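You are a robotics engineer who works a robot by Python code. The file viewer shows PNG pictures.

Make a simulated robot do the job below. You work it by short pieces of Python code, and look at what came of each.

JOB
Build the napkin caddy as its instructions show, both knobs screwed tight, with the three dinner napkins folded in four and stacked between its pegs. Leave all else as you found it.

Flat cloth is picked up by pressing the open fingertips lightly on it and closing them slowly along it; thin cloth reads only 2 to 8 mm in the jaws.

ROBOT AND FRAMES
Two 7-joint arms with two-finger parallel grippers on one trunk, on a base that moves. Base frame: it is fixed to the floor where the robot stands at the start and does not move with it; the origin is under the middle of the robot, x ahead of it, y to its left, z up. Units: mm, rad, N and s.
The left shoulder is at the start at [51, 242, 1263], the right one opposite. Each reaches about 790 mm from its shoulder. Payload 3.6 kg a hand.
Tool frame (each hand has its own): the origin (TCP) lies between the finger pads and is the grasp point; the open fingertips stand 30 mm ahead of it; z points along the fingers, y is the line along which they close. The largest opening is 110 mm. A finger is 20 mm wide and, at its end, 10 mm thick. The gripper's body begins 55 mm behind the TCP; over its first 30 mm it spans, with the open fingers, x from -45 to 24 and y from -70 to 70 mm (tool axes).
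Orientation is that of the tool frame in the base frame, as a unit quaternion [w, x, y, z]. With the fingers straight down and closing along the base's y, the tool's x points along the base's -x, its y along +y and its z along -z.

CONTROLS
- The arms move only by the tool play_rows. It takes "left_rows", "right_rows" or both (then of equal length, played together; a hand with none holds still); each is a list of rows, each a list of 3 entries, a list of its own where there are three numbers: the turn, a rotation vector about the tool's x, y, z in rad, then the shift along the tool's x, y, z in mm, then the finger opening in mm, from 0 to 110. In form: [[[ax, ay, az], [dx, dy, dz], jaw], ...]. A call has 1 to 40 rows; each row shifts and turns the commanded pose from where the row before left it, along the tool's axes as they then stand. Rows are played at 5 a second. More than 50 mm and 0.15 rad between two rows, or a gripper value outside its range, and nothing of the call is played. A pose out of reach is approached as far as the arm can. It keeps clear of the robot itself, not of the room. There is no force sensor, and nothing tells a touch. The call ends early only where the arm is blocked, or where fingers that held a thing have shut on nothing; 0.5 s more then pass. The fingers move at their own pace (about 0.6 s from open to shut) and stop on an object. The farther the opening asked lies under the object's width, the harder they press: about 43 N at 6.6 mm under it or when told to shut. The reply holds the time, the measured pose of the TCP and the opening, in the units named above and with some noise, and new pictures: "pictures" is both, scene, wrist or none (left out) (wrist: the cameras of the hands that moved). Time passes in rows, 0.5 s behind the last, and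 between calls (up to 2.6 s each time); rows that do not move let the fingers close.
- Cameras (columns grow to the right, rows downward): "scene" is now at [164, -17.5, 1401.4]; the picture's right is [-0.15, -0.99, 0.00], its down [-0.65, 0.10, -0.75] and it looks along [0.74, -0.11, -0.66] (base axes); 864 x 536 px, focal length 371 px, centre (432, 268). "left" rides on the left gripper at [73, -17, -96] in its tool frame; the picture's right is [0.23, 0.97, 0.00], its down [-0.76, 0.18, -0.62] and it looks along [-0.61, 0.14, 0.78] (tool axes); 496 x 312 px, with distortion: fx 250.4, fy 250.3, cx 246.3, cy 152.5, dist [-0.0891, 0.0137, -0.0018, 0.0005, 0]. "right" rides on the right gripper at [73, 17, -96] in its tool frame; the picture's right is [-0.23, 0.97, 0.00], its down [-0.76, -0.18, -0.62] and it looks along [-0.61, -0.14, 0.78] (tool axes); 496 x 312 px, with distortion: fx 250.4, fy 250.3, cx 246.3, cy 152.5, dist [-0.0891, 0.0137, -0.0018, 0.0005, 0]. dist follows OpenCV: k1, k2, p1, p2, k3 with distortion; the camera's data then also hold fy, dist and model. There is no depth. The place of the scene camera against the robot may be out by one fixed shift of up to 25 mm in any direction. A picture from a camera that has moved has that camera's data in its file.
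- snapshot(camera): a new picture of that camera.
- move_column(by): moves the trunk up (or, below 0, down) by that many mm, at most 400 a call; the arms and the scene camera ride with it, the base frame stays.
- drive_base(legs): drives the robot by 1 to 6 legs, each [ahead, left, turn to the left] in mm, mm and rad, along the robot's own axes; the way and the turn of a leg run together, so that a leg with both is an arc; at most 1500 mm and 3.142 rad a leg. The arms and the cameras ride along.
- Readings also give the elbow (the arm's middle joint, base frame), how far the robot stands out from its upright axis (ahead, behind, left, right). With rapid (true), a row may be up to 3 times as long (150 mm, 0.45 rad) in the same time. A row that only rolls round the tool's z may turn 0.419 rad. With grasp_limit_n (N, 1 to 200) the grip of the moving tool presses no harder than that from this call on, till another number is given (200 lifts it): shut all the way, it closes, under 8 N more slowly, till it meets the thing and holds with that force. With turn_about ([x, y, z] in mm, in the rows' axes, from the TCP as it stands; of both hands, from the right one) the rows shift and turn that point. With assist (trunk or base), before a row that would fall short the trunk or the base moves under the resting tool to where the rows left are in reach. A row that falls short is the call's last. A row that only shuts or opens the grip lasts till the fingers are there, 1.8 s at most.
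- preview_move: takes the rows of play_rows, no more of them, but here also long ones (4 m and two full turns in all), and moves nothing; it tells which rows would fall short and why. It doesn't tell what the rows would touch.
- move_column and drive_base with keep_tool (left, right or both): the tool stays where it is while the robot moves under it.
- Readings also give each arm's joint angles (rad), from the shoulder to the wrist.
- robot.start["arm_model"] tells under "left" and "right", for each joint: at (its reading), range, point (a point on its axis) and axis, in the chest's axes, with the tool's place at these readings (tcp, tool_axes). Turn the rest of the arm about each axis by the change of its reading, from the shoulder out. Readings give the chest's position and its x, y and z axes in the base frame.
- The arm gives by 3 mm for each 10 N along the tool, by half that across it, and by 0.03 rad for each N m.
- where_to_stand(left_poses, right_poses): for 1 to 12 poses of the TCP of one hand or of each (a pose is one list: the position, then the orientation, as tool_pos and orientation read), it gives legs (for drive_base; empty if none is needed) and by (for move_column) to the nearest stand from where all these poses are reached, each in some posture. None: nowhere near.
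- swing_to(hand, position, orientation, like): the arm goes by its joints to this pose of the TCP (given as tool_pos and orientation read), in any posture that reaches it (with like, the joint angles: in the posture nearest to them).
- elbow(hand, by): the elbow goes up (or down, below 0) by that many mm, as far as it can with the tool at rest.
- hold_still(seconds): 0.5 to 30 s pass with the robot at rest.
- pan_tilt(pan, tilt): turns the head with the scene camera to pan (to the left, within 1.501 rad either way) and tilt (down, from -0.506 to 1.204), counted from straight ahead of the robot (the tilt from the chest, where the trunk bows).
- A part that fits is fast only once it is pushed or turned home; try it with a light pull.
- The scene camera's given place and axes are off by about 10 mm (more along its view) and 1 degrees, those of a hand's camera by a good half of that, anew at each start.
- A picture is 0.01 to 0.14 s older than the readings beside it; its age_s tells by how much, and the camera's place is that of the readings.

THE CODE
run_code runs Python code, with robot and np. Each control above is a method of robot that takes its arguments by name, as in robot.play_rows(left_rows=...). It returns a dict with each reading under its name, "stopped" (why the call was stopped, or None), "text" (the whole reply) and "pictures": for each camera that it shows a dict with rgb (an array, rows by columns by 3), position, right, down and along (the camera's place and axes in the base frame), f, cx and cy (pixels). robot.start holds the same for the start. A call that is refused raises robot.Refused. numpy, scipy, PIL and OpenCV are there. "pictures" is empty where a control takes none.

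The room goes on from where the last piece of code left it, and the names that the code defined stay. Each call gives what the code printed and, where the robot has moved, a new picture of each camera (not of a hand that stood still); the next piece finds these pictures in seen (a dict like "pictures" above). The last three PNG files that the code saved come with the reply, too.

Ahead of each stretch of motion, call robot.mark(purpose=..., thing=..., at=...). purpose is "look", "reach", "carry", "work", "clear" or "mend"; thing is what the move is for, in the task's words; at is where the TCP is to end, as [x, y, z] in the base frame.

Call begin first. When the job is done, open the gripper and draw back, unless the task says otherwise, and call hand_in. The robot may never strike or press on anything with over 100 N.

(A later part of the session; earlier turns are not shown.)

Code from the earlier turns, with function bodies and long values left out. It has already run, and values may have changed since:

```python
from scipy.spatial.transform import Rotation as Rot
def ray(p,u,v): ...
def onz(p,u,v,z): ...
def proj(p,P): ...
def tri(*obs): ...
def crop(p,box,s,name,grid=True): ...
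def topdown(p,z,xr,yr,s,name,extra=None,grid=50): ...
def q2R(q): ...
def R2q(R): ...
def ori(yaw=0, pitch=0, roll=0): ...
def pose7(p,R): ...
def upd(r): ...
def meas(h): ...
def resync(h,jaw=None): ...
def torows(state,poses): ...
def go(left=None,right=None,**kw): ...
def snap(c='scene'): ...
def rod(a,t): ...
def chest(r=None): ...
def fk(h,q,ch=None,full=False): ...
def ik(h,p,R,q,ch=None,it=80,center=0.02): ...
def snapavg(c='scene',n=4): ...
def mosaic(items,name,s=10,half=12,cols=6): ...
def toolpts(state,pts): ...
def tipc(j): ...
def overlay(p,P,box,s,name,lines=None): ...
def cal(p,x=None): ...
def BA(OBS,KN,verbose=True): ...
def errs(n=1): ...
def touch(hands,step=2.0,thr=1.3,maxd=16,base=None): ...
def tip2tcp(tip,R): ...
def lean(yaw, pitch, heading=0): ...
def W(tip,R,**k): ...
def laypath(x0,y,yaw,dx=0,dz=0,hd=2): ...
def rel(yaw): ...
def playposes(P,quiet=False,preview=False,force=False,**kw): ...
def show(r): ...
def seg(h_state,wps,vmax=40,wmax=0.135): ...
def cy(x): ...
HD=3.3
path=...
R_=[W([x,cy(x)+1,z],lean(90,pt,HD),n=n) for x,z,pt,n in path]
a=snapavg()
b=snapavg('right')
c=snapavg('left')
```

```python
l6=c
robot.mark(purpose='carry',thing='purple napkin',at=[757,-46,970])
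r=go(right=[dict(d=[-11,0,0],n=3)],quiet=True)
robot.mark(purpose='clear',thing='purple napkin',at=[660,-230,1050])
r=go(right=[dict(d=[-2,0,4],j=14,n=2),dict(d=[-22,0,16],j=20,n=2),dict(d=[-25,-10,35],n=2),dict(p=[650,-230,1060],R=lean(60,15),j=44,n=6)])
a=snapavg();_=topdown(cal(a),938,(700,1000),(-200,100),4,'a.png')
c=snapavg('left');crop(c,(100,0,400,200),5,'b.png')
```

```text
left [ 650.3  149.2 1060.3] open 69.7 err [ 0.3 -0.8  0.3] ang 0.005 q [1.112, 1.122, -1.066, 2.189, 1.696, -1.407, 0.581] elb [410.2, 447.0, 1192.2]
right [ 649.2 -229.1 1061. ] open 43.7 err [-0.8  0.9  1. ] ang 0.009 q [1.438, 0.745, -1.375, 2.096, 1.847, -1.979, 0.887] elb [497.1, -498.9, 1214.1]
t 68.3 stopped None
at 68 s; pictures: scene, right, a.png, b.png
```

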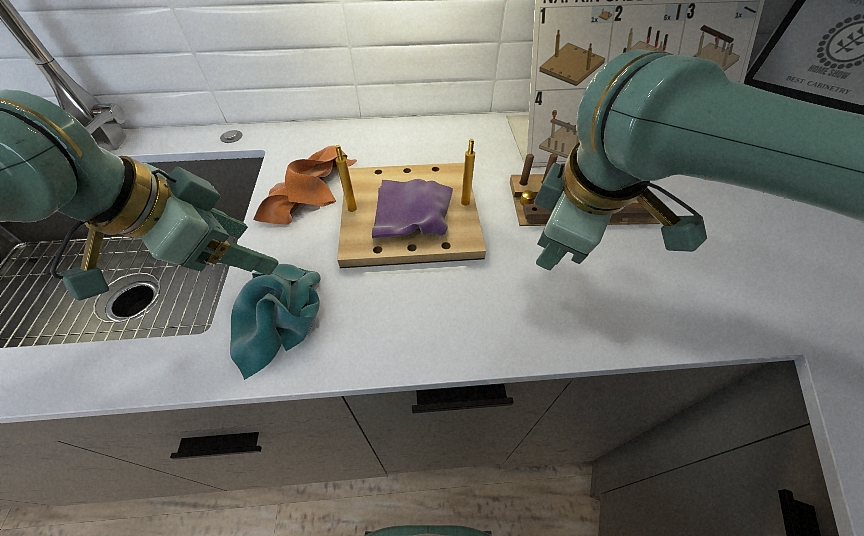

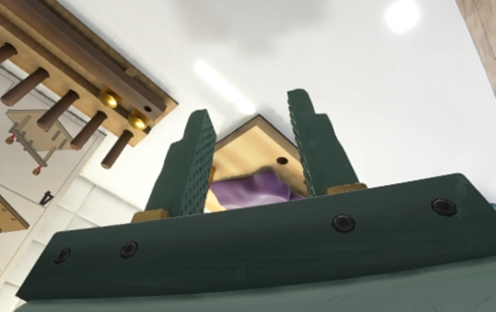

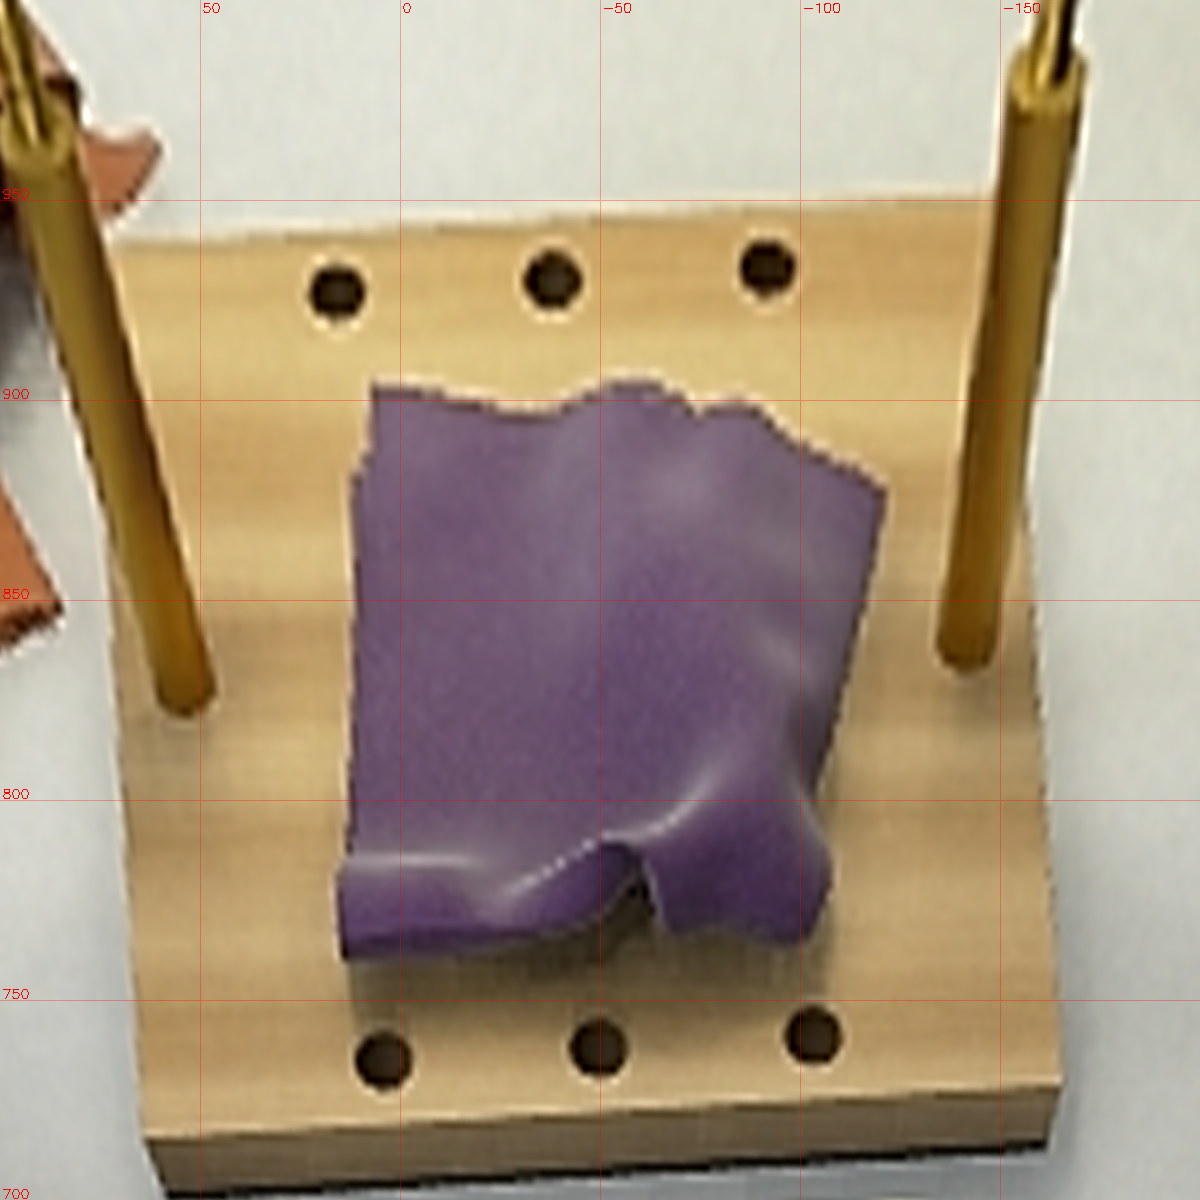

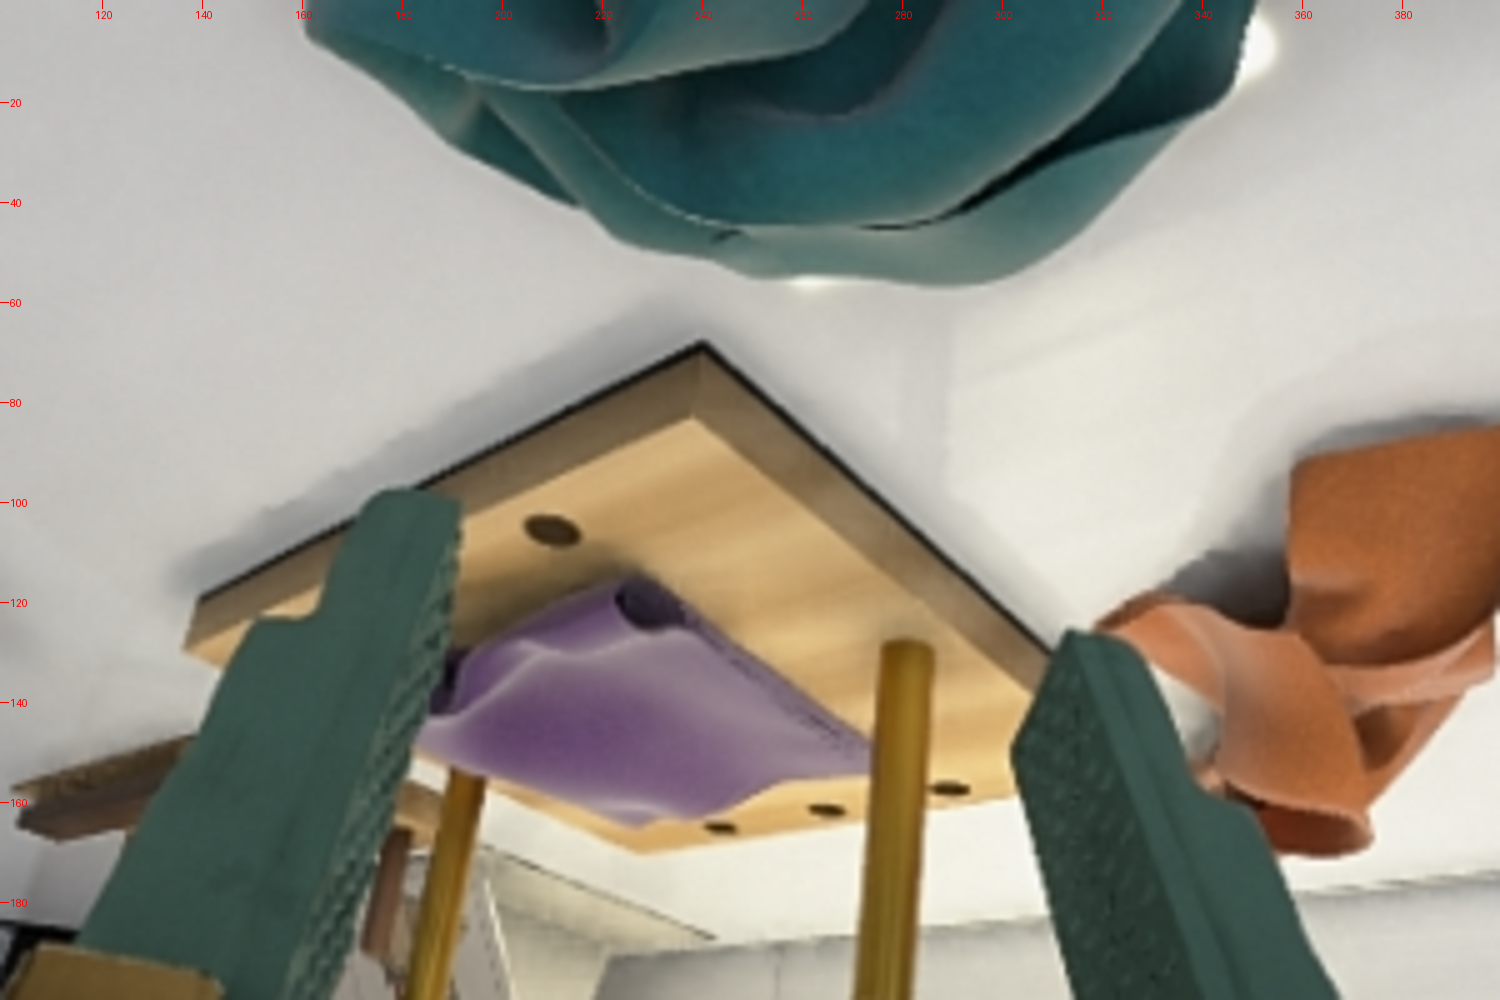

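```python
sc7=a;l7=c;r7=snapavg('right')
robot.mark(purpose='look',thing='purple napkin',at=[755,-175,1010])
r=go(right=[dict(p=[750,-170,1005],R=lean(0,30,62),j=90)])
r8=snapavg('right');crop(r8,(100,0,400,220),5,'a.png')
```

```text
left [ 650.2  149.1 1060.5] open 69.7 err [ 0.2 -0.9  0.5] ang 0.005 q [1.112, 1.122, -1.066, 2.189, 1.696, -1.407, 0.581] elb [410.2, 447.0, 1192.2]
right [ 749.2 -169.2 1005.5] open 89.7 err [-0.8  0.8  0.5] ang 0.007 q [1.141, 0.574, -1.112, 1.599, 1.669, -1.447, 0.192] elb [501.1, -455.2, 1137.0]
t 69.6 stopped None
at 70 s; pictures: scene, right, a.png
```

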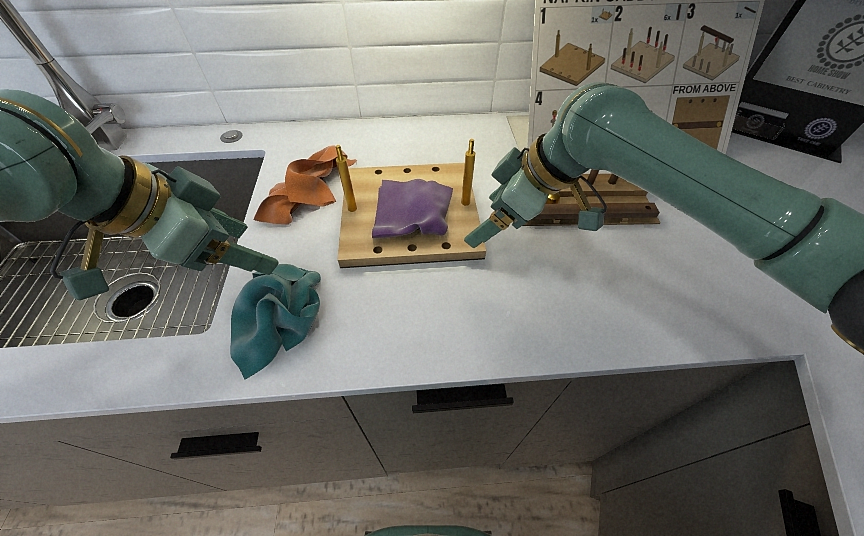

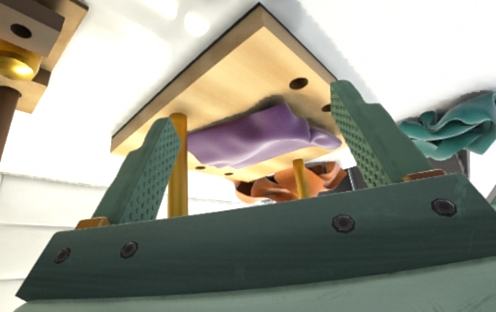

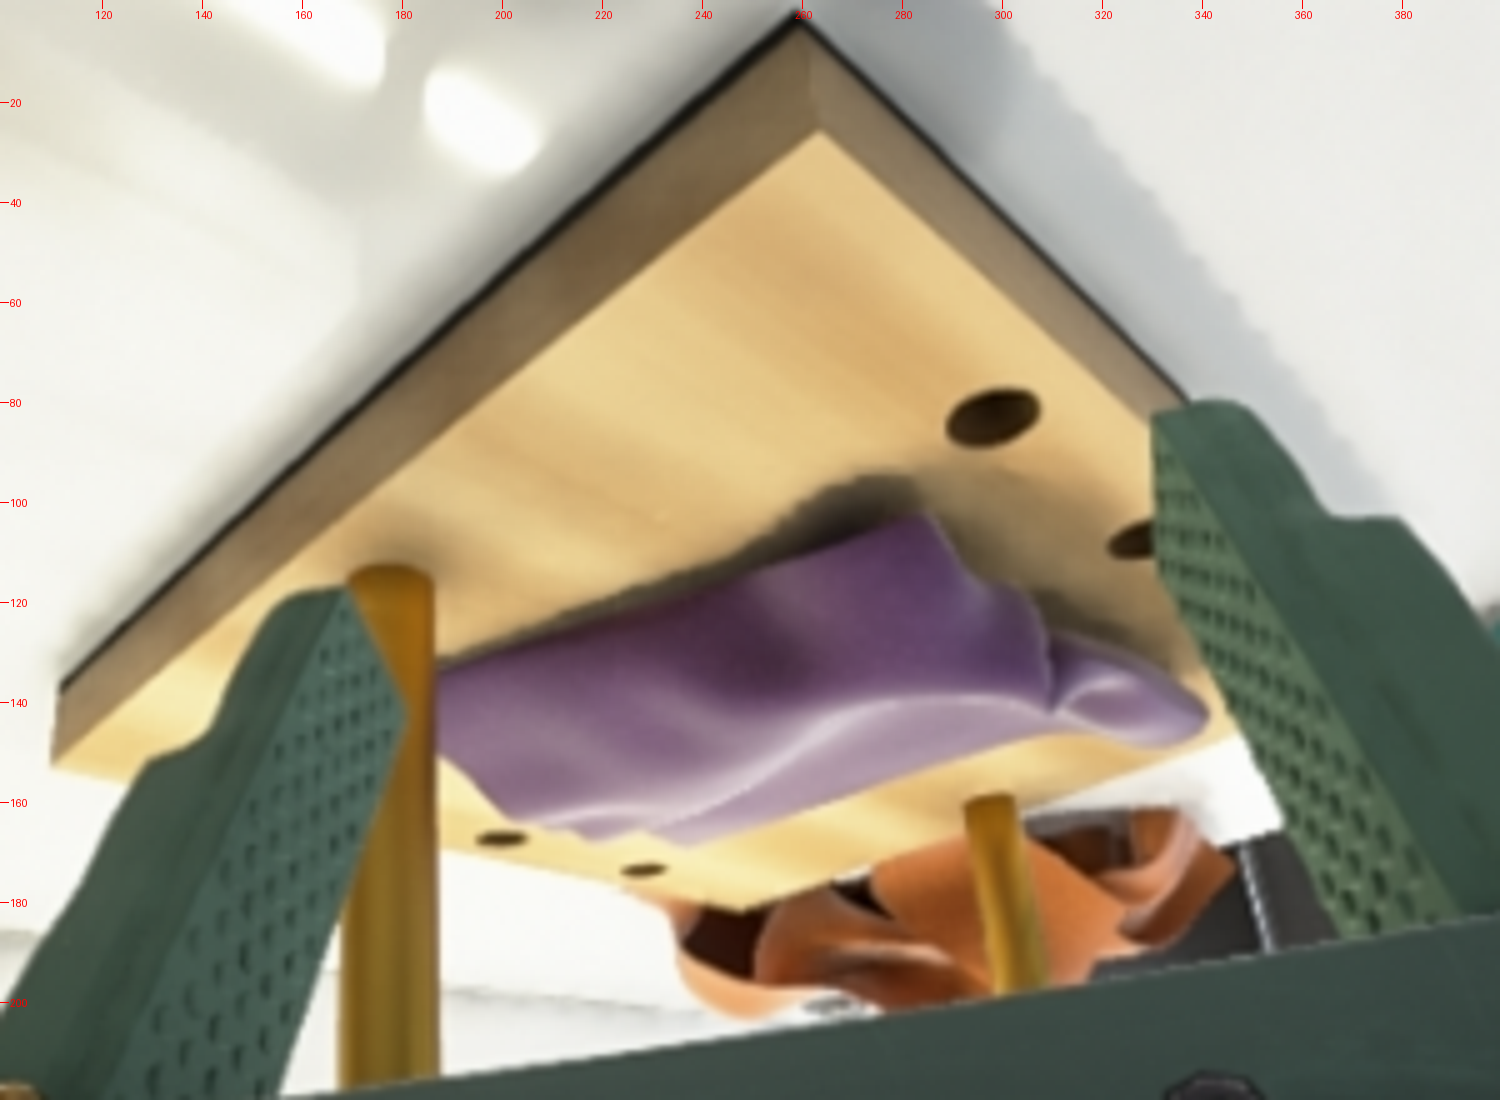

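```python
sc8=snapavg()
def lean2(yaw,pitch,roll,heading=0):
    return Rot.from_euler('z',heading,degrees=True)*Rot.from_euler('y',-pitch,degrees=True)*Rot.from_euler('x',roll,degrees=True)*ori(yaw)
def lowest(R,j):
    return min(R.apply([x,y,0])[2] for x in(-10,10) for y in(-j/2-10,j/2+10))
print(tri((cal(sc7),373,237),(cal(l7),225,115)),tri((cal(sc8),446,235),(cal(r8),285,102)))
RL=lean2(-90,40,-14,HD);RR=lean2(90,40,14,HD); print(lowest(RL,36),lowest(RR,36))
tL=np.array([776,-5,959.]);tR=np.array([778,-86,957.5])
def back(t,R,d): return np.array(t)-R.apply([0,0,d])
L=[W(back(tL,RL,70)+[0,15,10],RL,j=36,n=8),W(back(tL,RL,25),RL,n=2),W(tL,RL,n=3)]
R_=[W(back(tR,RR,70)+[0,-15,10],RR,j=36,n=8),W(back(tR,RR,25),RR,n=2),W(tR,RR,n=3)]
_=go(left=L,right=R_,preview=True)
```

```text
(array([758.4,  12. , 939.9]), [0.7, 0.7]) (array([ 756.4, -104.4,  946.8]), [1.3, 1.3])
-19.851282309152456 -19.85128230915245
every row is in reach
at 70 s; pictures: scene
```

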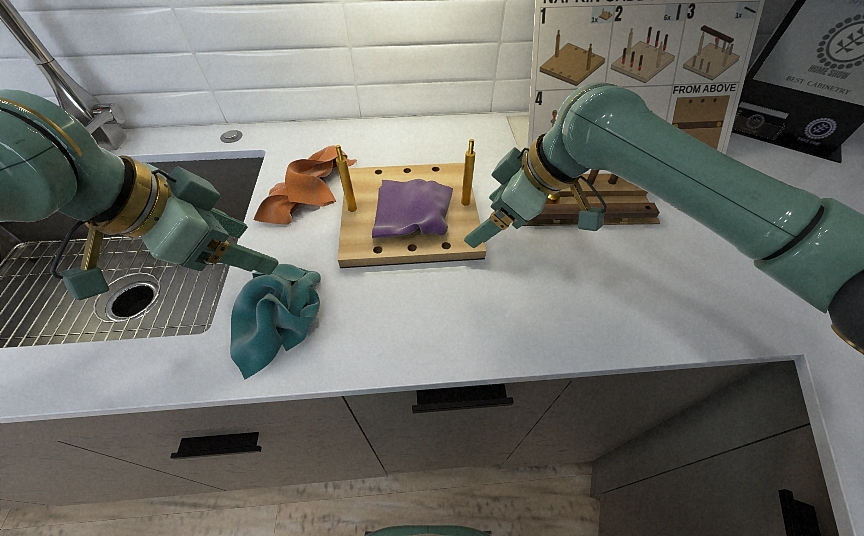

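```python
robot.mark(purpose='mend',thing='purple napkin',at=[757,-91,979])
t0L=tL+[-11,0,0];t0R=tR+[-13,0,0]
L=[W(back(t0L,RL,60)+[10,15,15],RL,j=36,n=8),W(back(t0L,RL,20),RL,n=2),W(t0L,RL,n=2)]
R_=[W(back(t0R,RR,60)+[10,-15,15],RR,j=36,n=8),W(back(t0R,RR,20),RR,n=2),W(t0R,RR,n=2)]
r=go(left=L,right=R_)
```

```text
left [745.4   0.1 981.9] open 35.6 err [-0.5 -1.1  0.6] ang 0.005 q [1.098, 0.52, -1.332, 1.841, 0.89, -1.447, 0.161] elb [511.0, 306.0, 1117.0]
right [745.4 -93.4 981.1] open 35.9 err [-1.3  0.9  1.3] ang 0.007 q [1.091, 0.422, -1.314, 1.758, 0.902, -1.372, -0.014] elb [508.9, -409.9, 1108.9]
t 72.5 stopped None
at 72 s; pictures: scene, right, left
```

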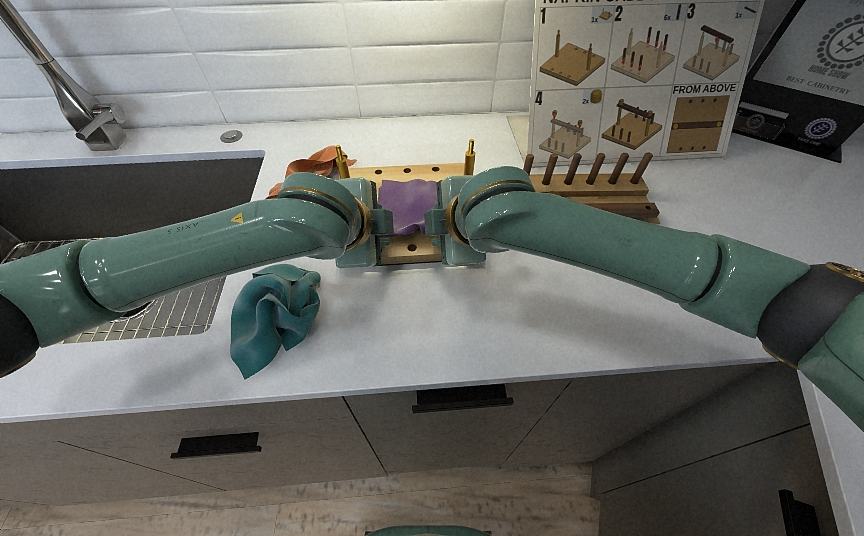

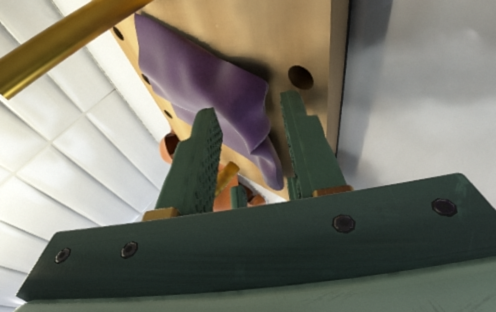

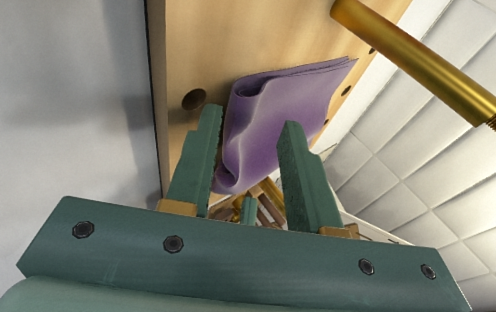

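```python
l9=snapavg('left');r9=snapavg('right')
robot.mark(purpose='mend',thing='purple napkin',at=[761,-94,980])
r=go(left=[dict(d=[8,0,-1.5],n=3),dict(d=[2,0,-4],j=18,n=3),dict(d=[0,0,-1],j=0,n=3),dict(n=1)],
     right=[dict(d=[14,0,0],n=3),dict(d=[2,0,-4],j=18,n=3),dict(d=[0,0,-1],j=0,n=3),dict(n=1)])
```

```text
left [755.6  -0.2 975.2] open 0.0 err [-0.3 -1.4  0.4] ang 0.003 q [1.098, 0.506, -1.332, 1.787, 0.881, -1.403, 0.126] elb [511.8, 302.2, 1116.0]
right [762.5 -93.5 976. ] open 2.1 err [-0.2  0.8  1.2] ang 0.008 q [1.1, 0.4, -1.312, 1.681, 0.897, -1.316, -0.068] elb [512.1, -404.2, 1110.9]
t 75.8 stopped None
at 76 s; pictures: scene, right, left
```

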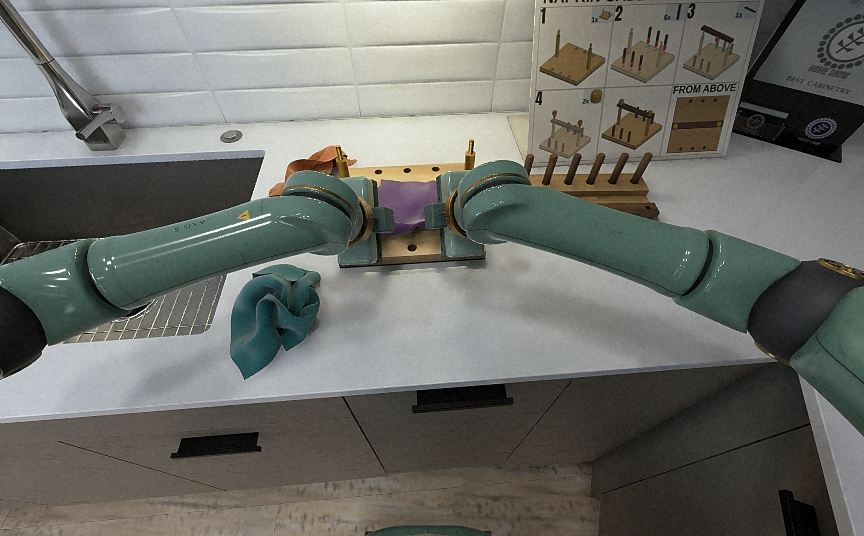

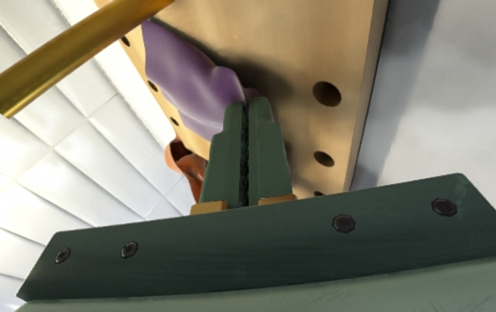

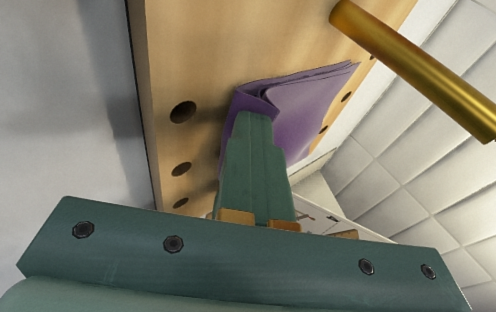

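```python
b=snapavg('right');c=snapavg('left')
crop(b,(130,0,330,160),6,'a.png');crop(c,(190,40,390,200),6,'b.png')
```

```text
at 76 s; pictures: a.png, b.png
```

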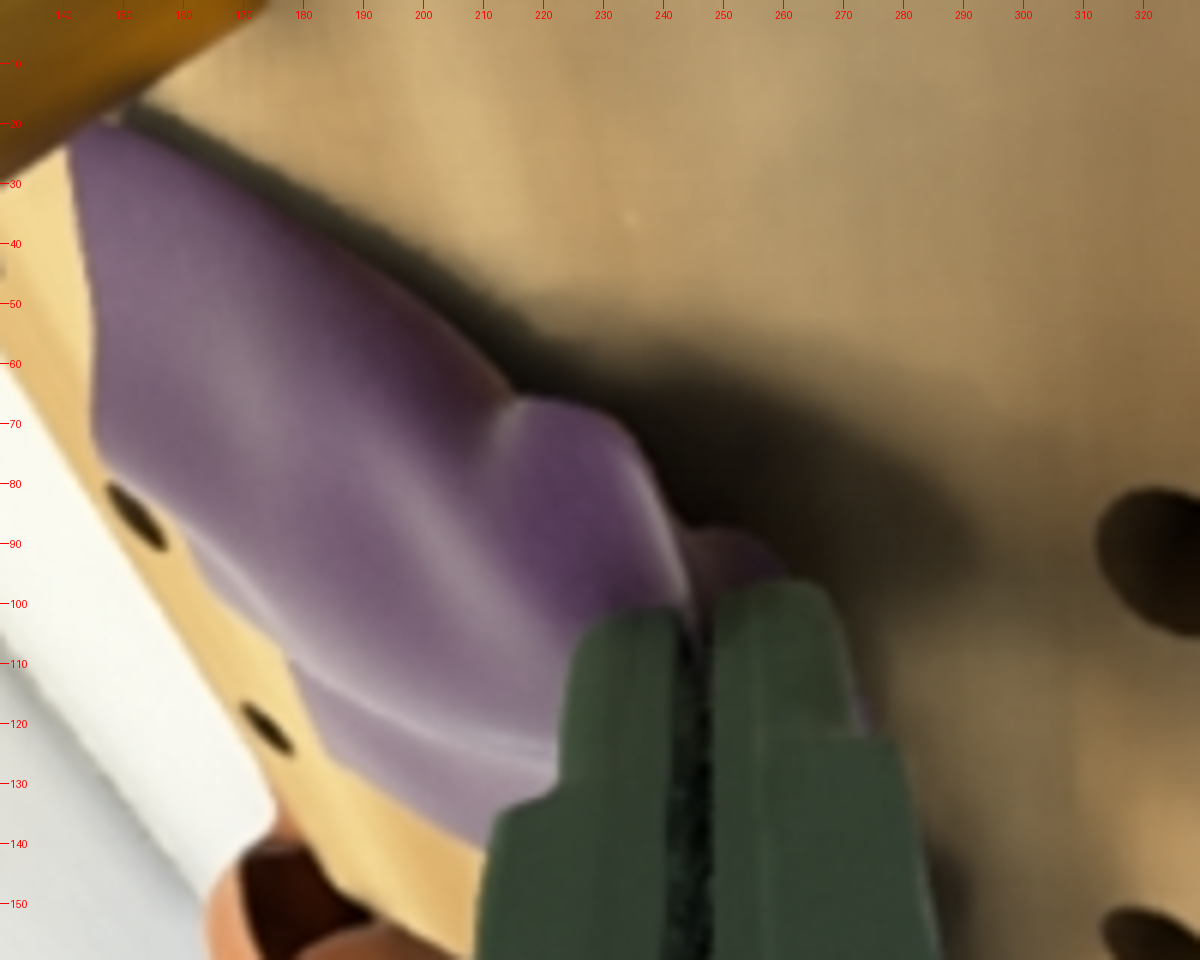

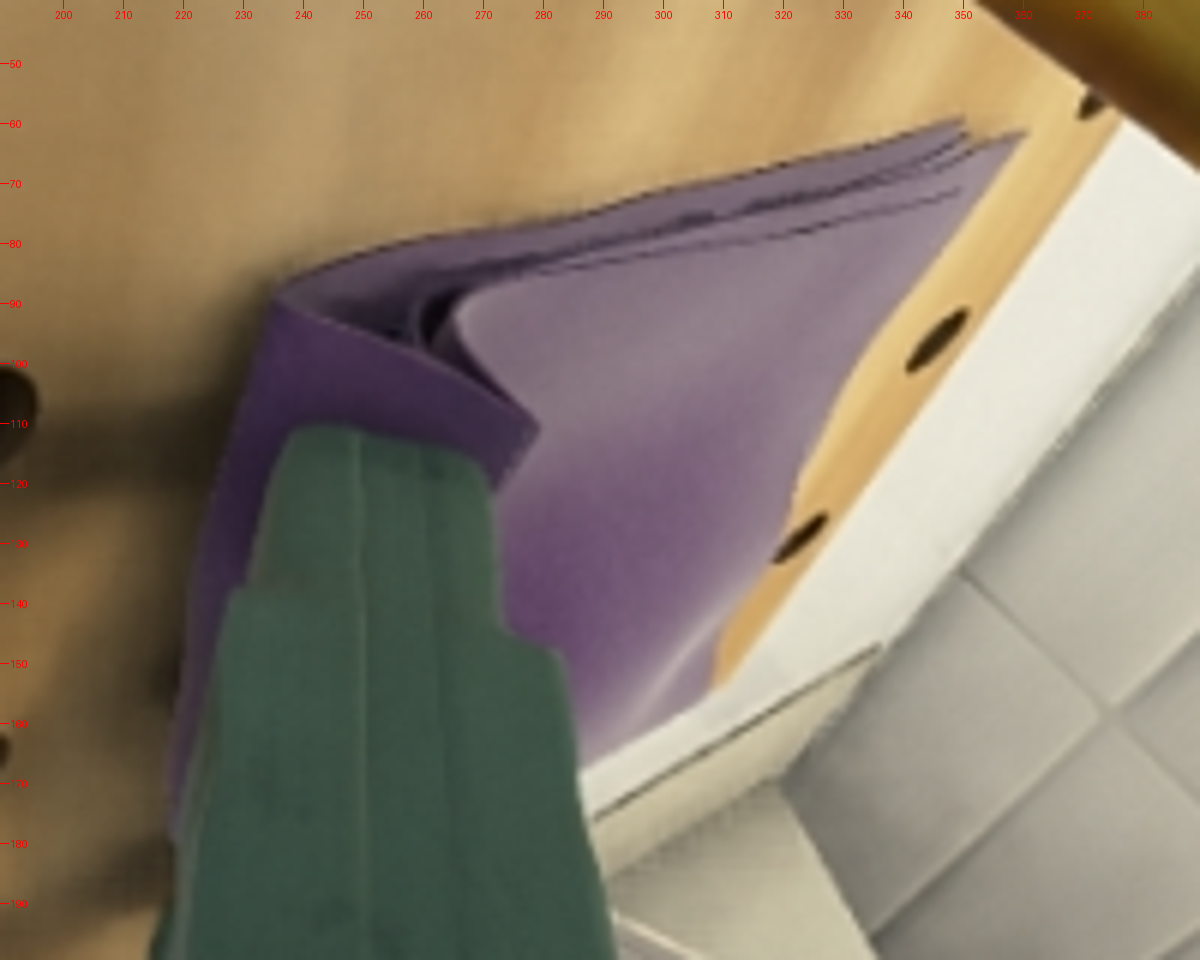

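```python
robot.mark(purpose='mend',thing='purple napkin',at=[578,-110,955])
L=[dict(d=[-25,8,30],j=20,n=2),W([680,20,1010],lean2(-90,25,-14,HD),j=40,n=3),W([600,10,1000],lean2(-90,5,-14,HD),j=50,n=8)]
R_=[dict(n=2),W([745,-88,950],lean2(90,38,14,HD),n=3),W([700,-92,946],lean2(90,34,14,HD),n=3),W([655,-98,930],lean2(90,28,14,HD),n=3),W([590,-104,926],lean2(90,22,14,HD),n=4)]
r=go(left=L,right=R_)
a=snapavg();_=topdown(cal(a),918,(500,800),(-200,100),4,'a.png')
```

```text
left [ 596.7   16.5 1029.5] open 51.1 err [-0.3 -0.6  0.5] ang 0.008 q [1.274, 0.649, -1.316, 2.147, 1.817, -1.805, 0.482] elb [515.1, 341.0, 1170.0]
right [ 578.5 -111.8  955.2] open 2.1 err [-1.   0.1  2.2] ang 0.010 q [0.977, 0.553, -1.381, 2.213, 1.182, -1.754, 0.384] elb [476.0, -446.9, 1090.0]
t 79.3 stopped None
at 79 s; pictures: scene, right, left, a.png
```

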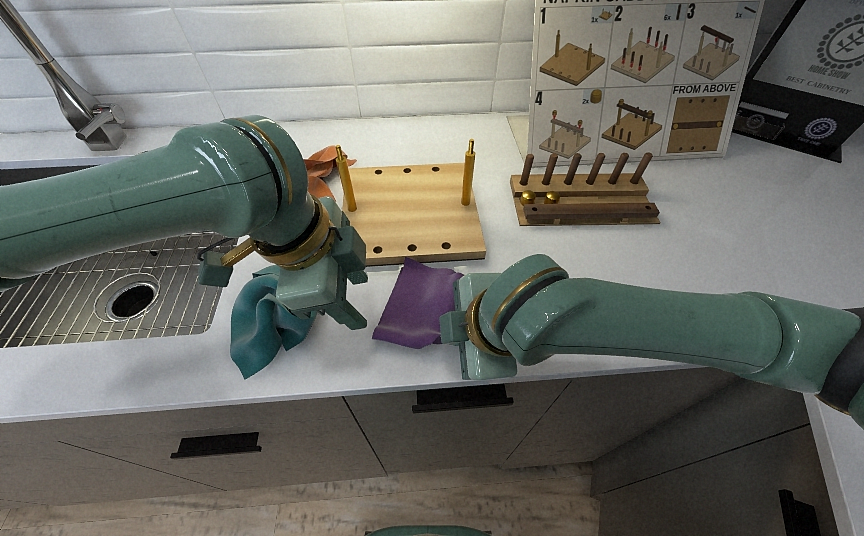

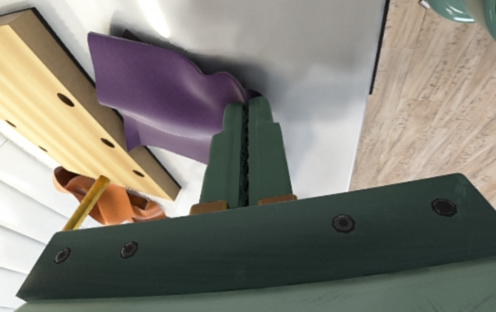

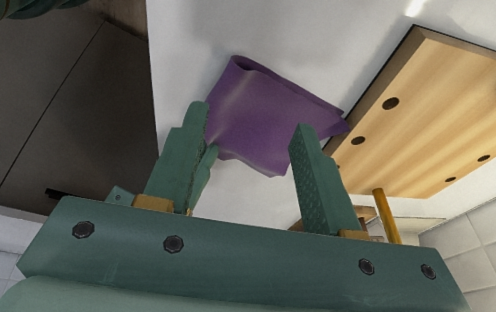

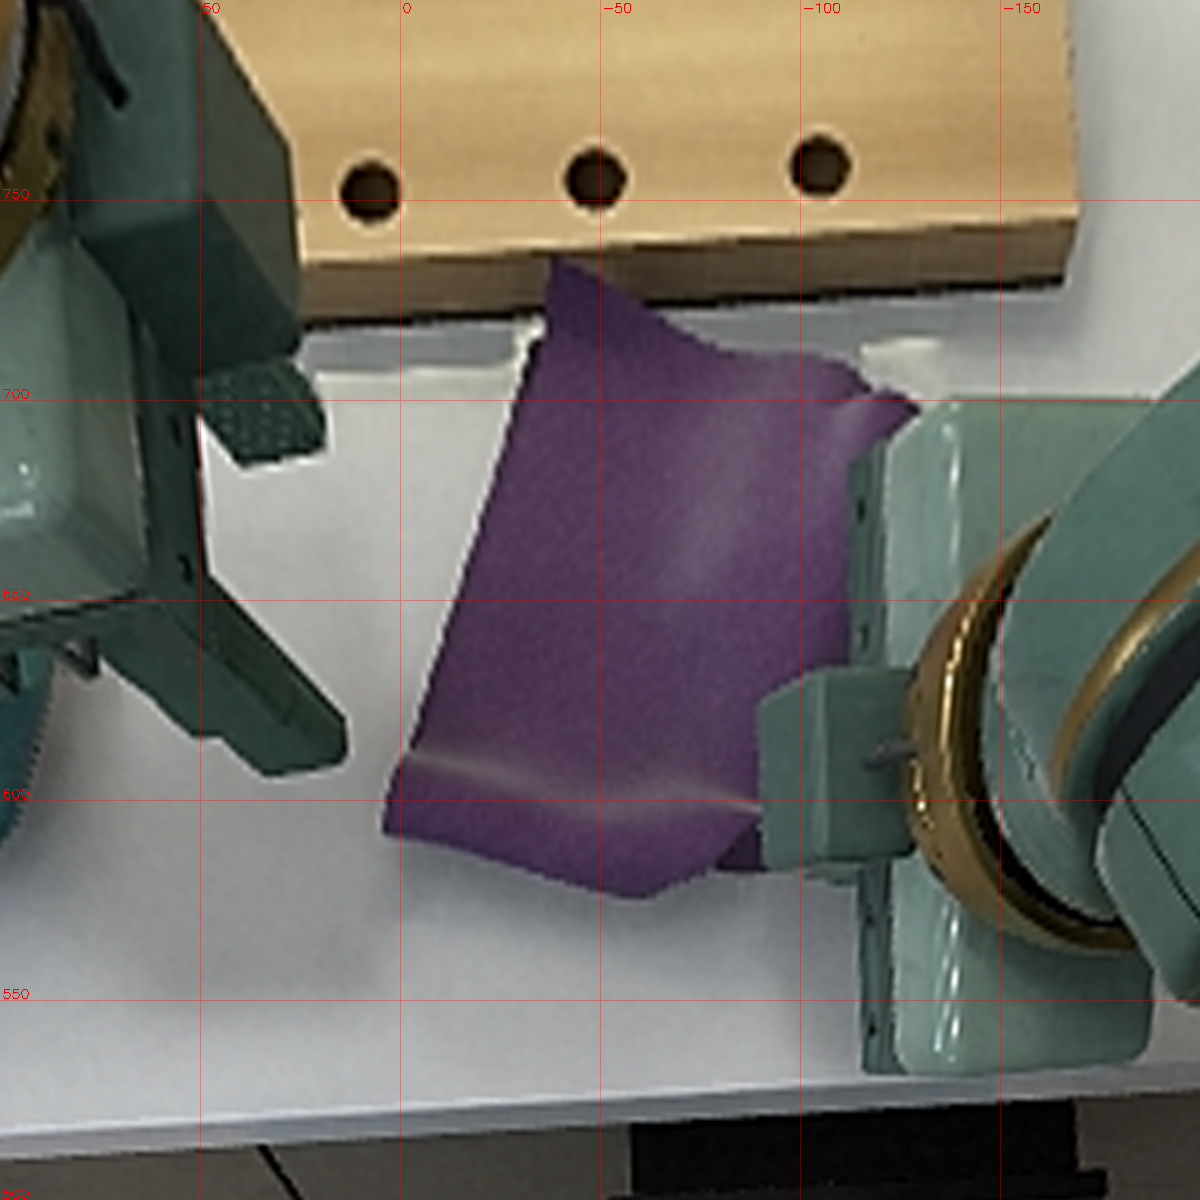

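```python
robot.mark(purpose='mend',thing='purple napkin',at=[575,-160,1030])
R_=[W([575,-104,926],lean2(90,18,14,HD),n=3),dict(d=[-2,0,3],j=16,n=2),dict(d=[-10,-4,25],j=24,n=2),W([585,-160,1000],lean2(90,5,14,HD),j=50,n=4)]
r=go(right=R_)
a=snapavg();_=topdown(cal(a),918,(500,800),(-200,100),4,'a.png')
b=snapavg('right');c=snapavg('left')
crop(b,(80,20,380,220),5,'b.png');crop(c,(170,20,390,200),6,'c.png')
```

```text
left [ 596.9   16.8 1029.4] open 51.1 err [-0.1 -0.3  0.4] ang 0.008 q [1.274, 0.649, -1.316, 2.147, 1.817, -1.805, 0.482] elb [515.1, 341.0, 1170.0]
right [ 582.4 -166.7 1030. ] open 50.4 err [-0.5  0.7  1. ] ang 0.008 q [1.22, 0.703, -1.253, 2.19, 1.859, -1.833, 0.323] elb [488.8, -487.9, 1161.8]
t 82.1 stopped None
at 82 s; pictures: scene, right, a.png, b.png, c.png
```

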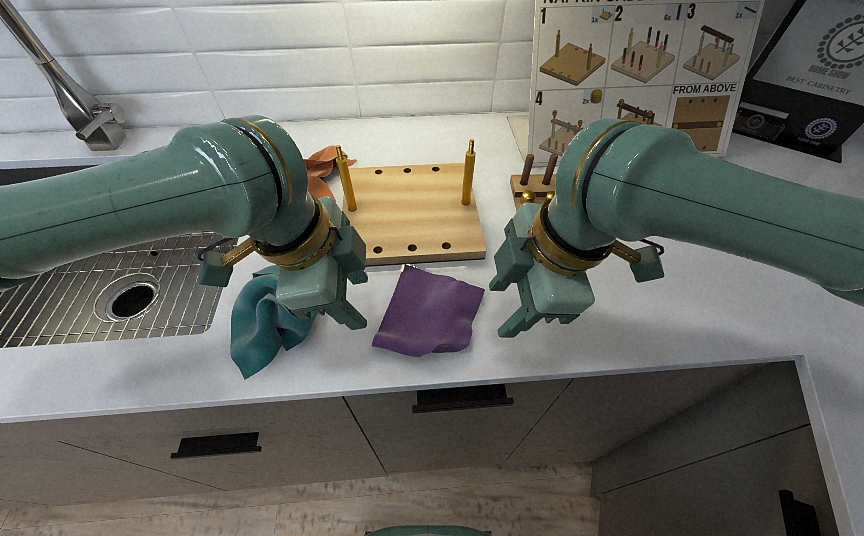

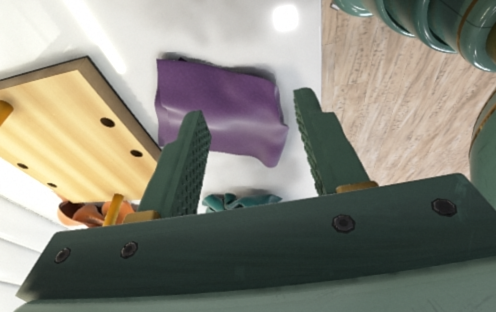

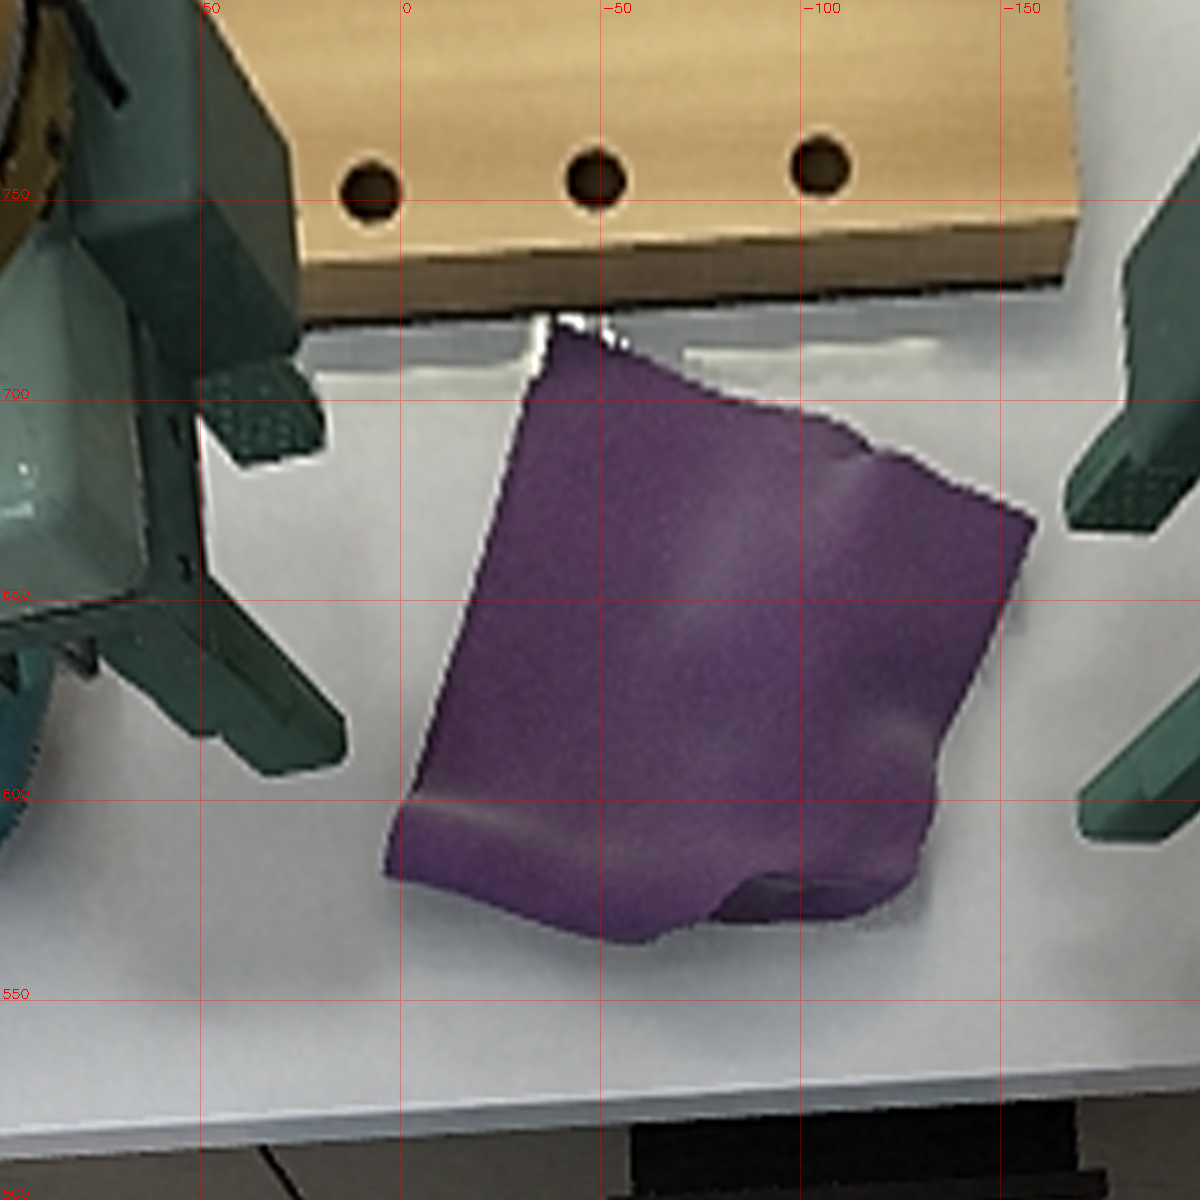

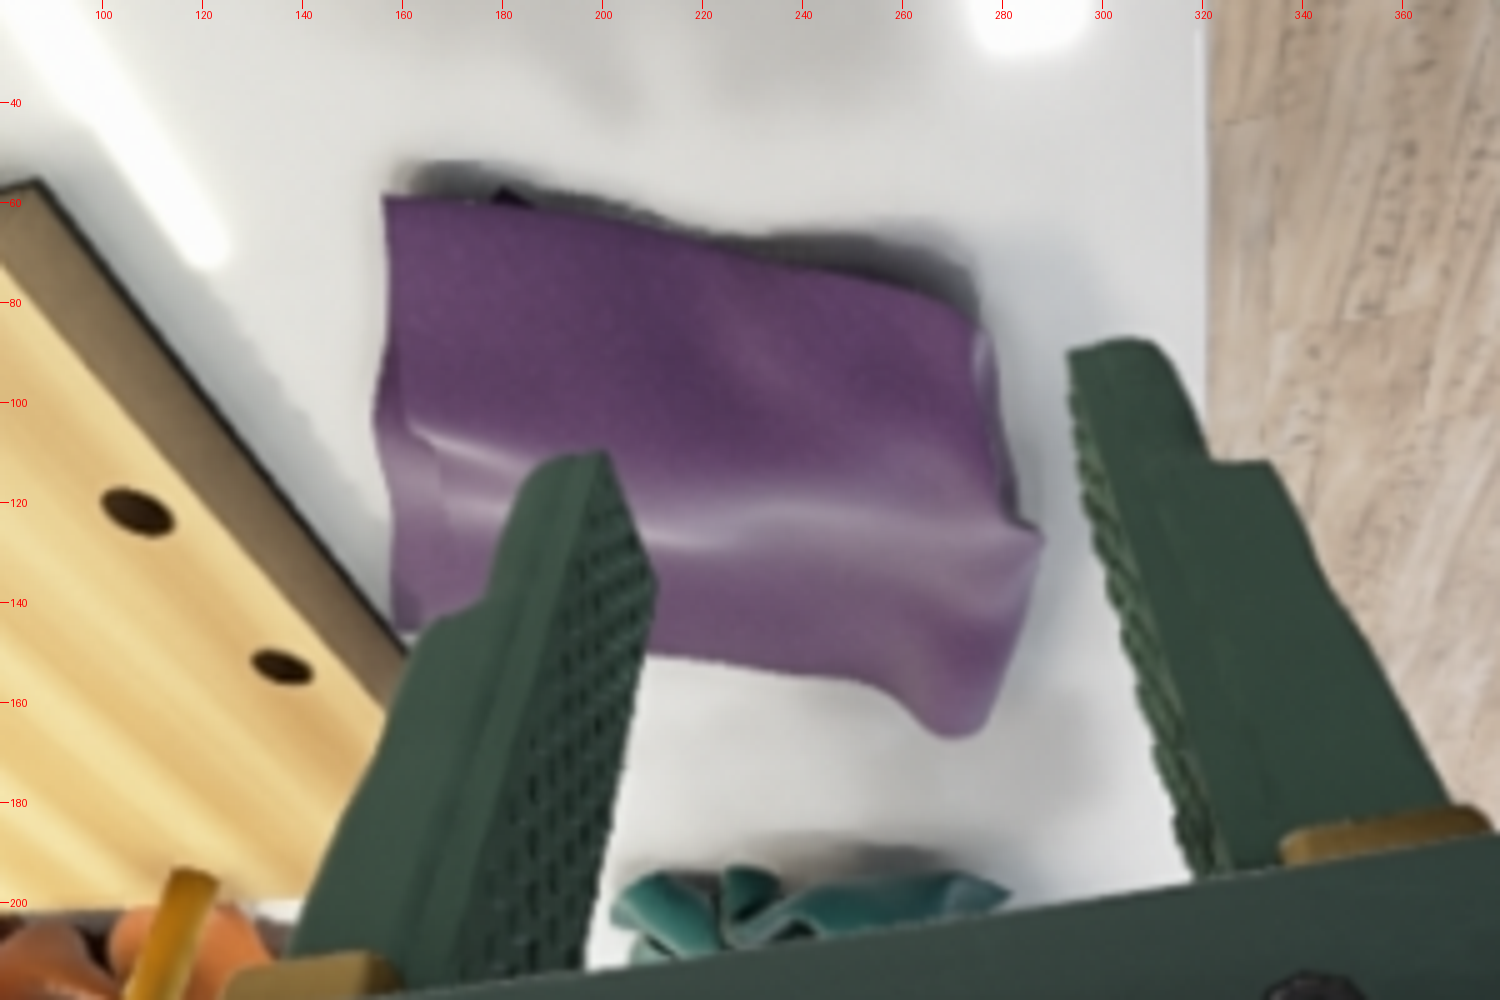

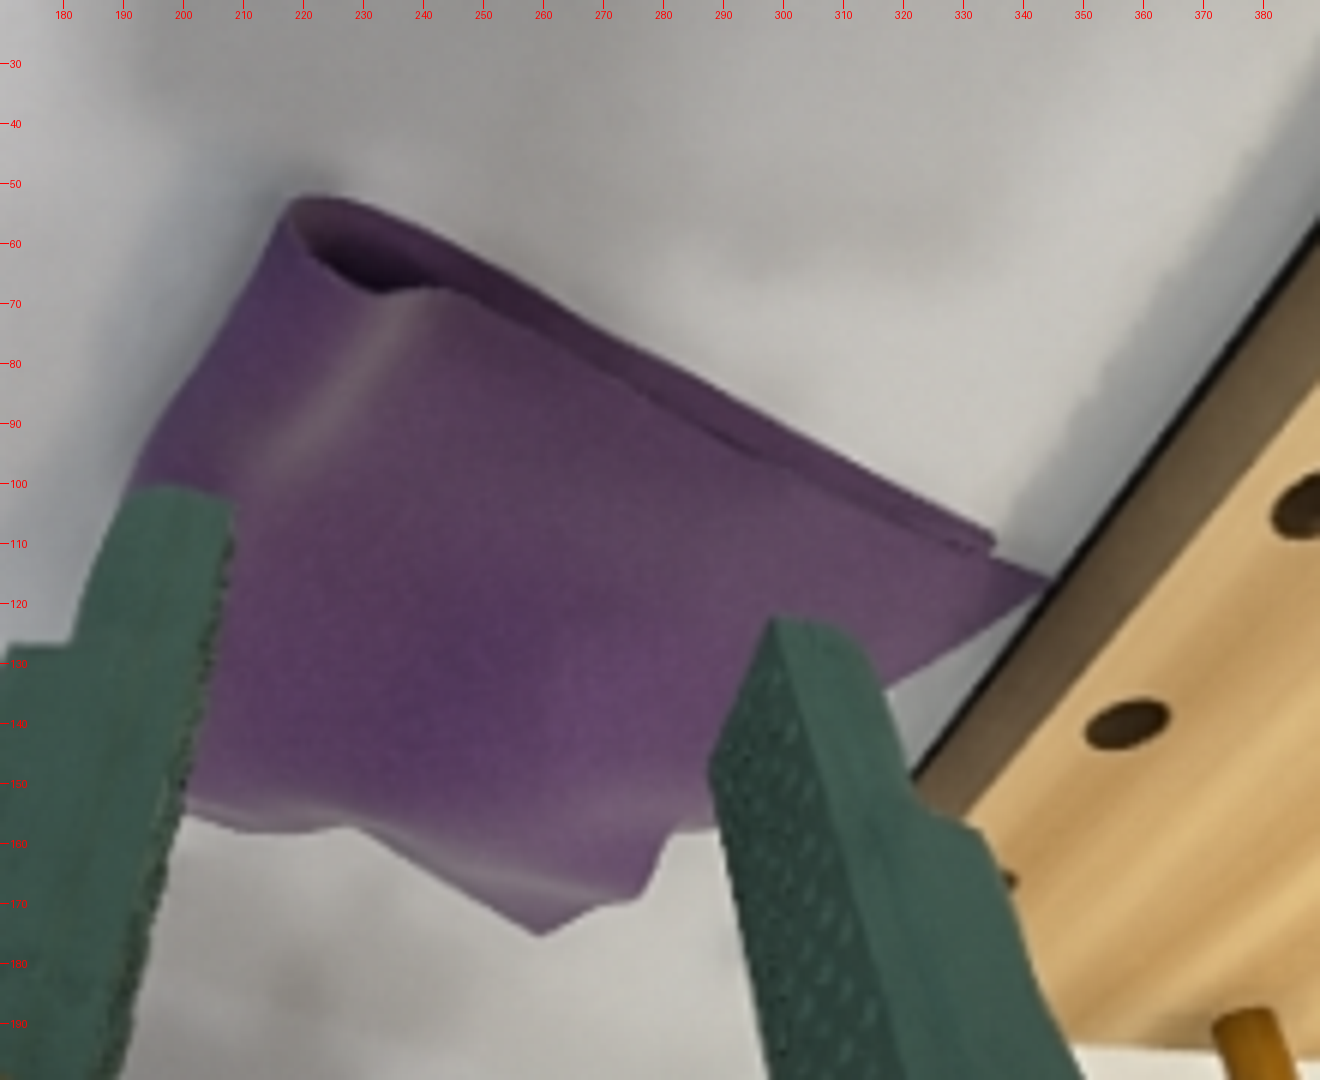

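```python
def uv2xy(u,v,hd):
    c,s=np.cos(np.radians(hd)),np.sin(np.radians(hd)); return np.array([u*c-v*s,u*s+v*c])
hd=-18
RL=lean2(-90,5,-11,hd);RR=lean2(90,5,11,hd)
pL=uv2xy(564,164,hd);pR=uv2xy(564,79,hd);print(pL,pR)
robot.mark(purpose='mend',thing='purple napkin',at=[560,-105,946])
L=[W([*pL,960],RL,j=44,n=4),W([*pL,930],RL,n=2),W([*pL,918],RL,n=3)]
R_=[W([*pR,960],RR,j=44,n=4),W([*pR,930],RR,n=2),W([*pR,916.5],RR,n=3)]
r=go(left=L,right=R_)
```

```text
[587.07 -18.31] [560.81 -99.15]
left [586.7 -12.4 948.5] open 43.9 err [ 0.3 -0.3  1.2] ang 0.004 q [1.107, 0.525, -1.375, 1.991, 1.656, -1.758, 0.058] elb [511.0, 307.0, 1118.9]
right [ 555.6 -103.9  948.6] open 44.4 err [-1.  -0.1  2.8] ang 0.004 q [1.14, 0.464, -1.494, 2.117, 1.522, -1.834, 0.902] elb [510.0, -422.0, 1119.8]
t 84.2 stopped None
at 84 s; pictures: scene, right, left
```

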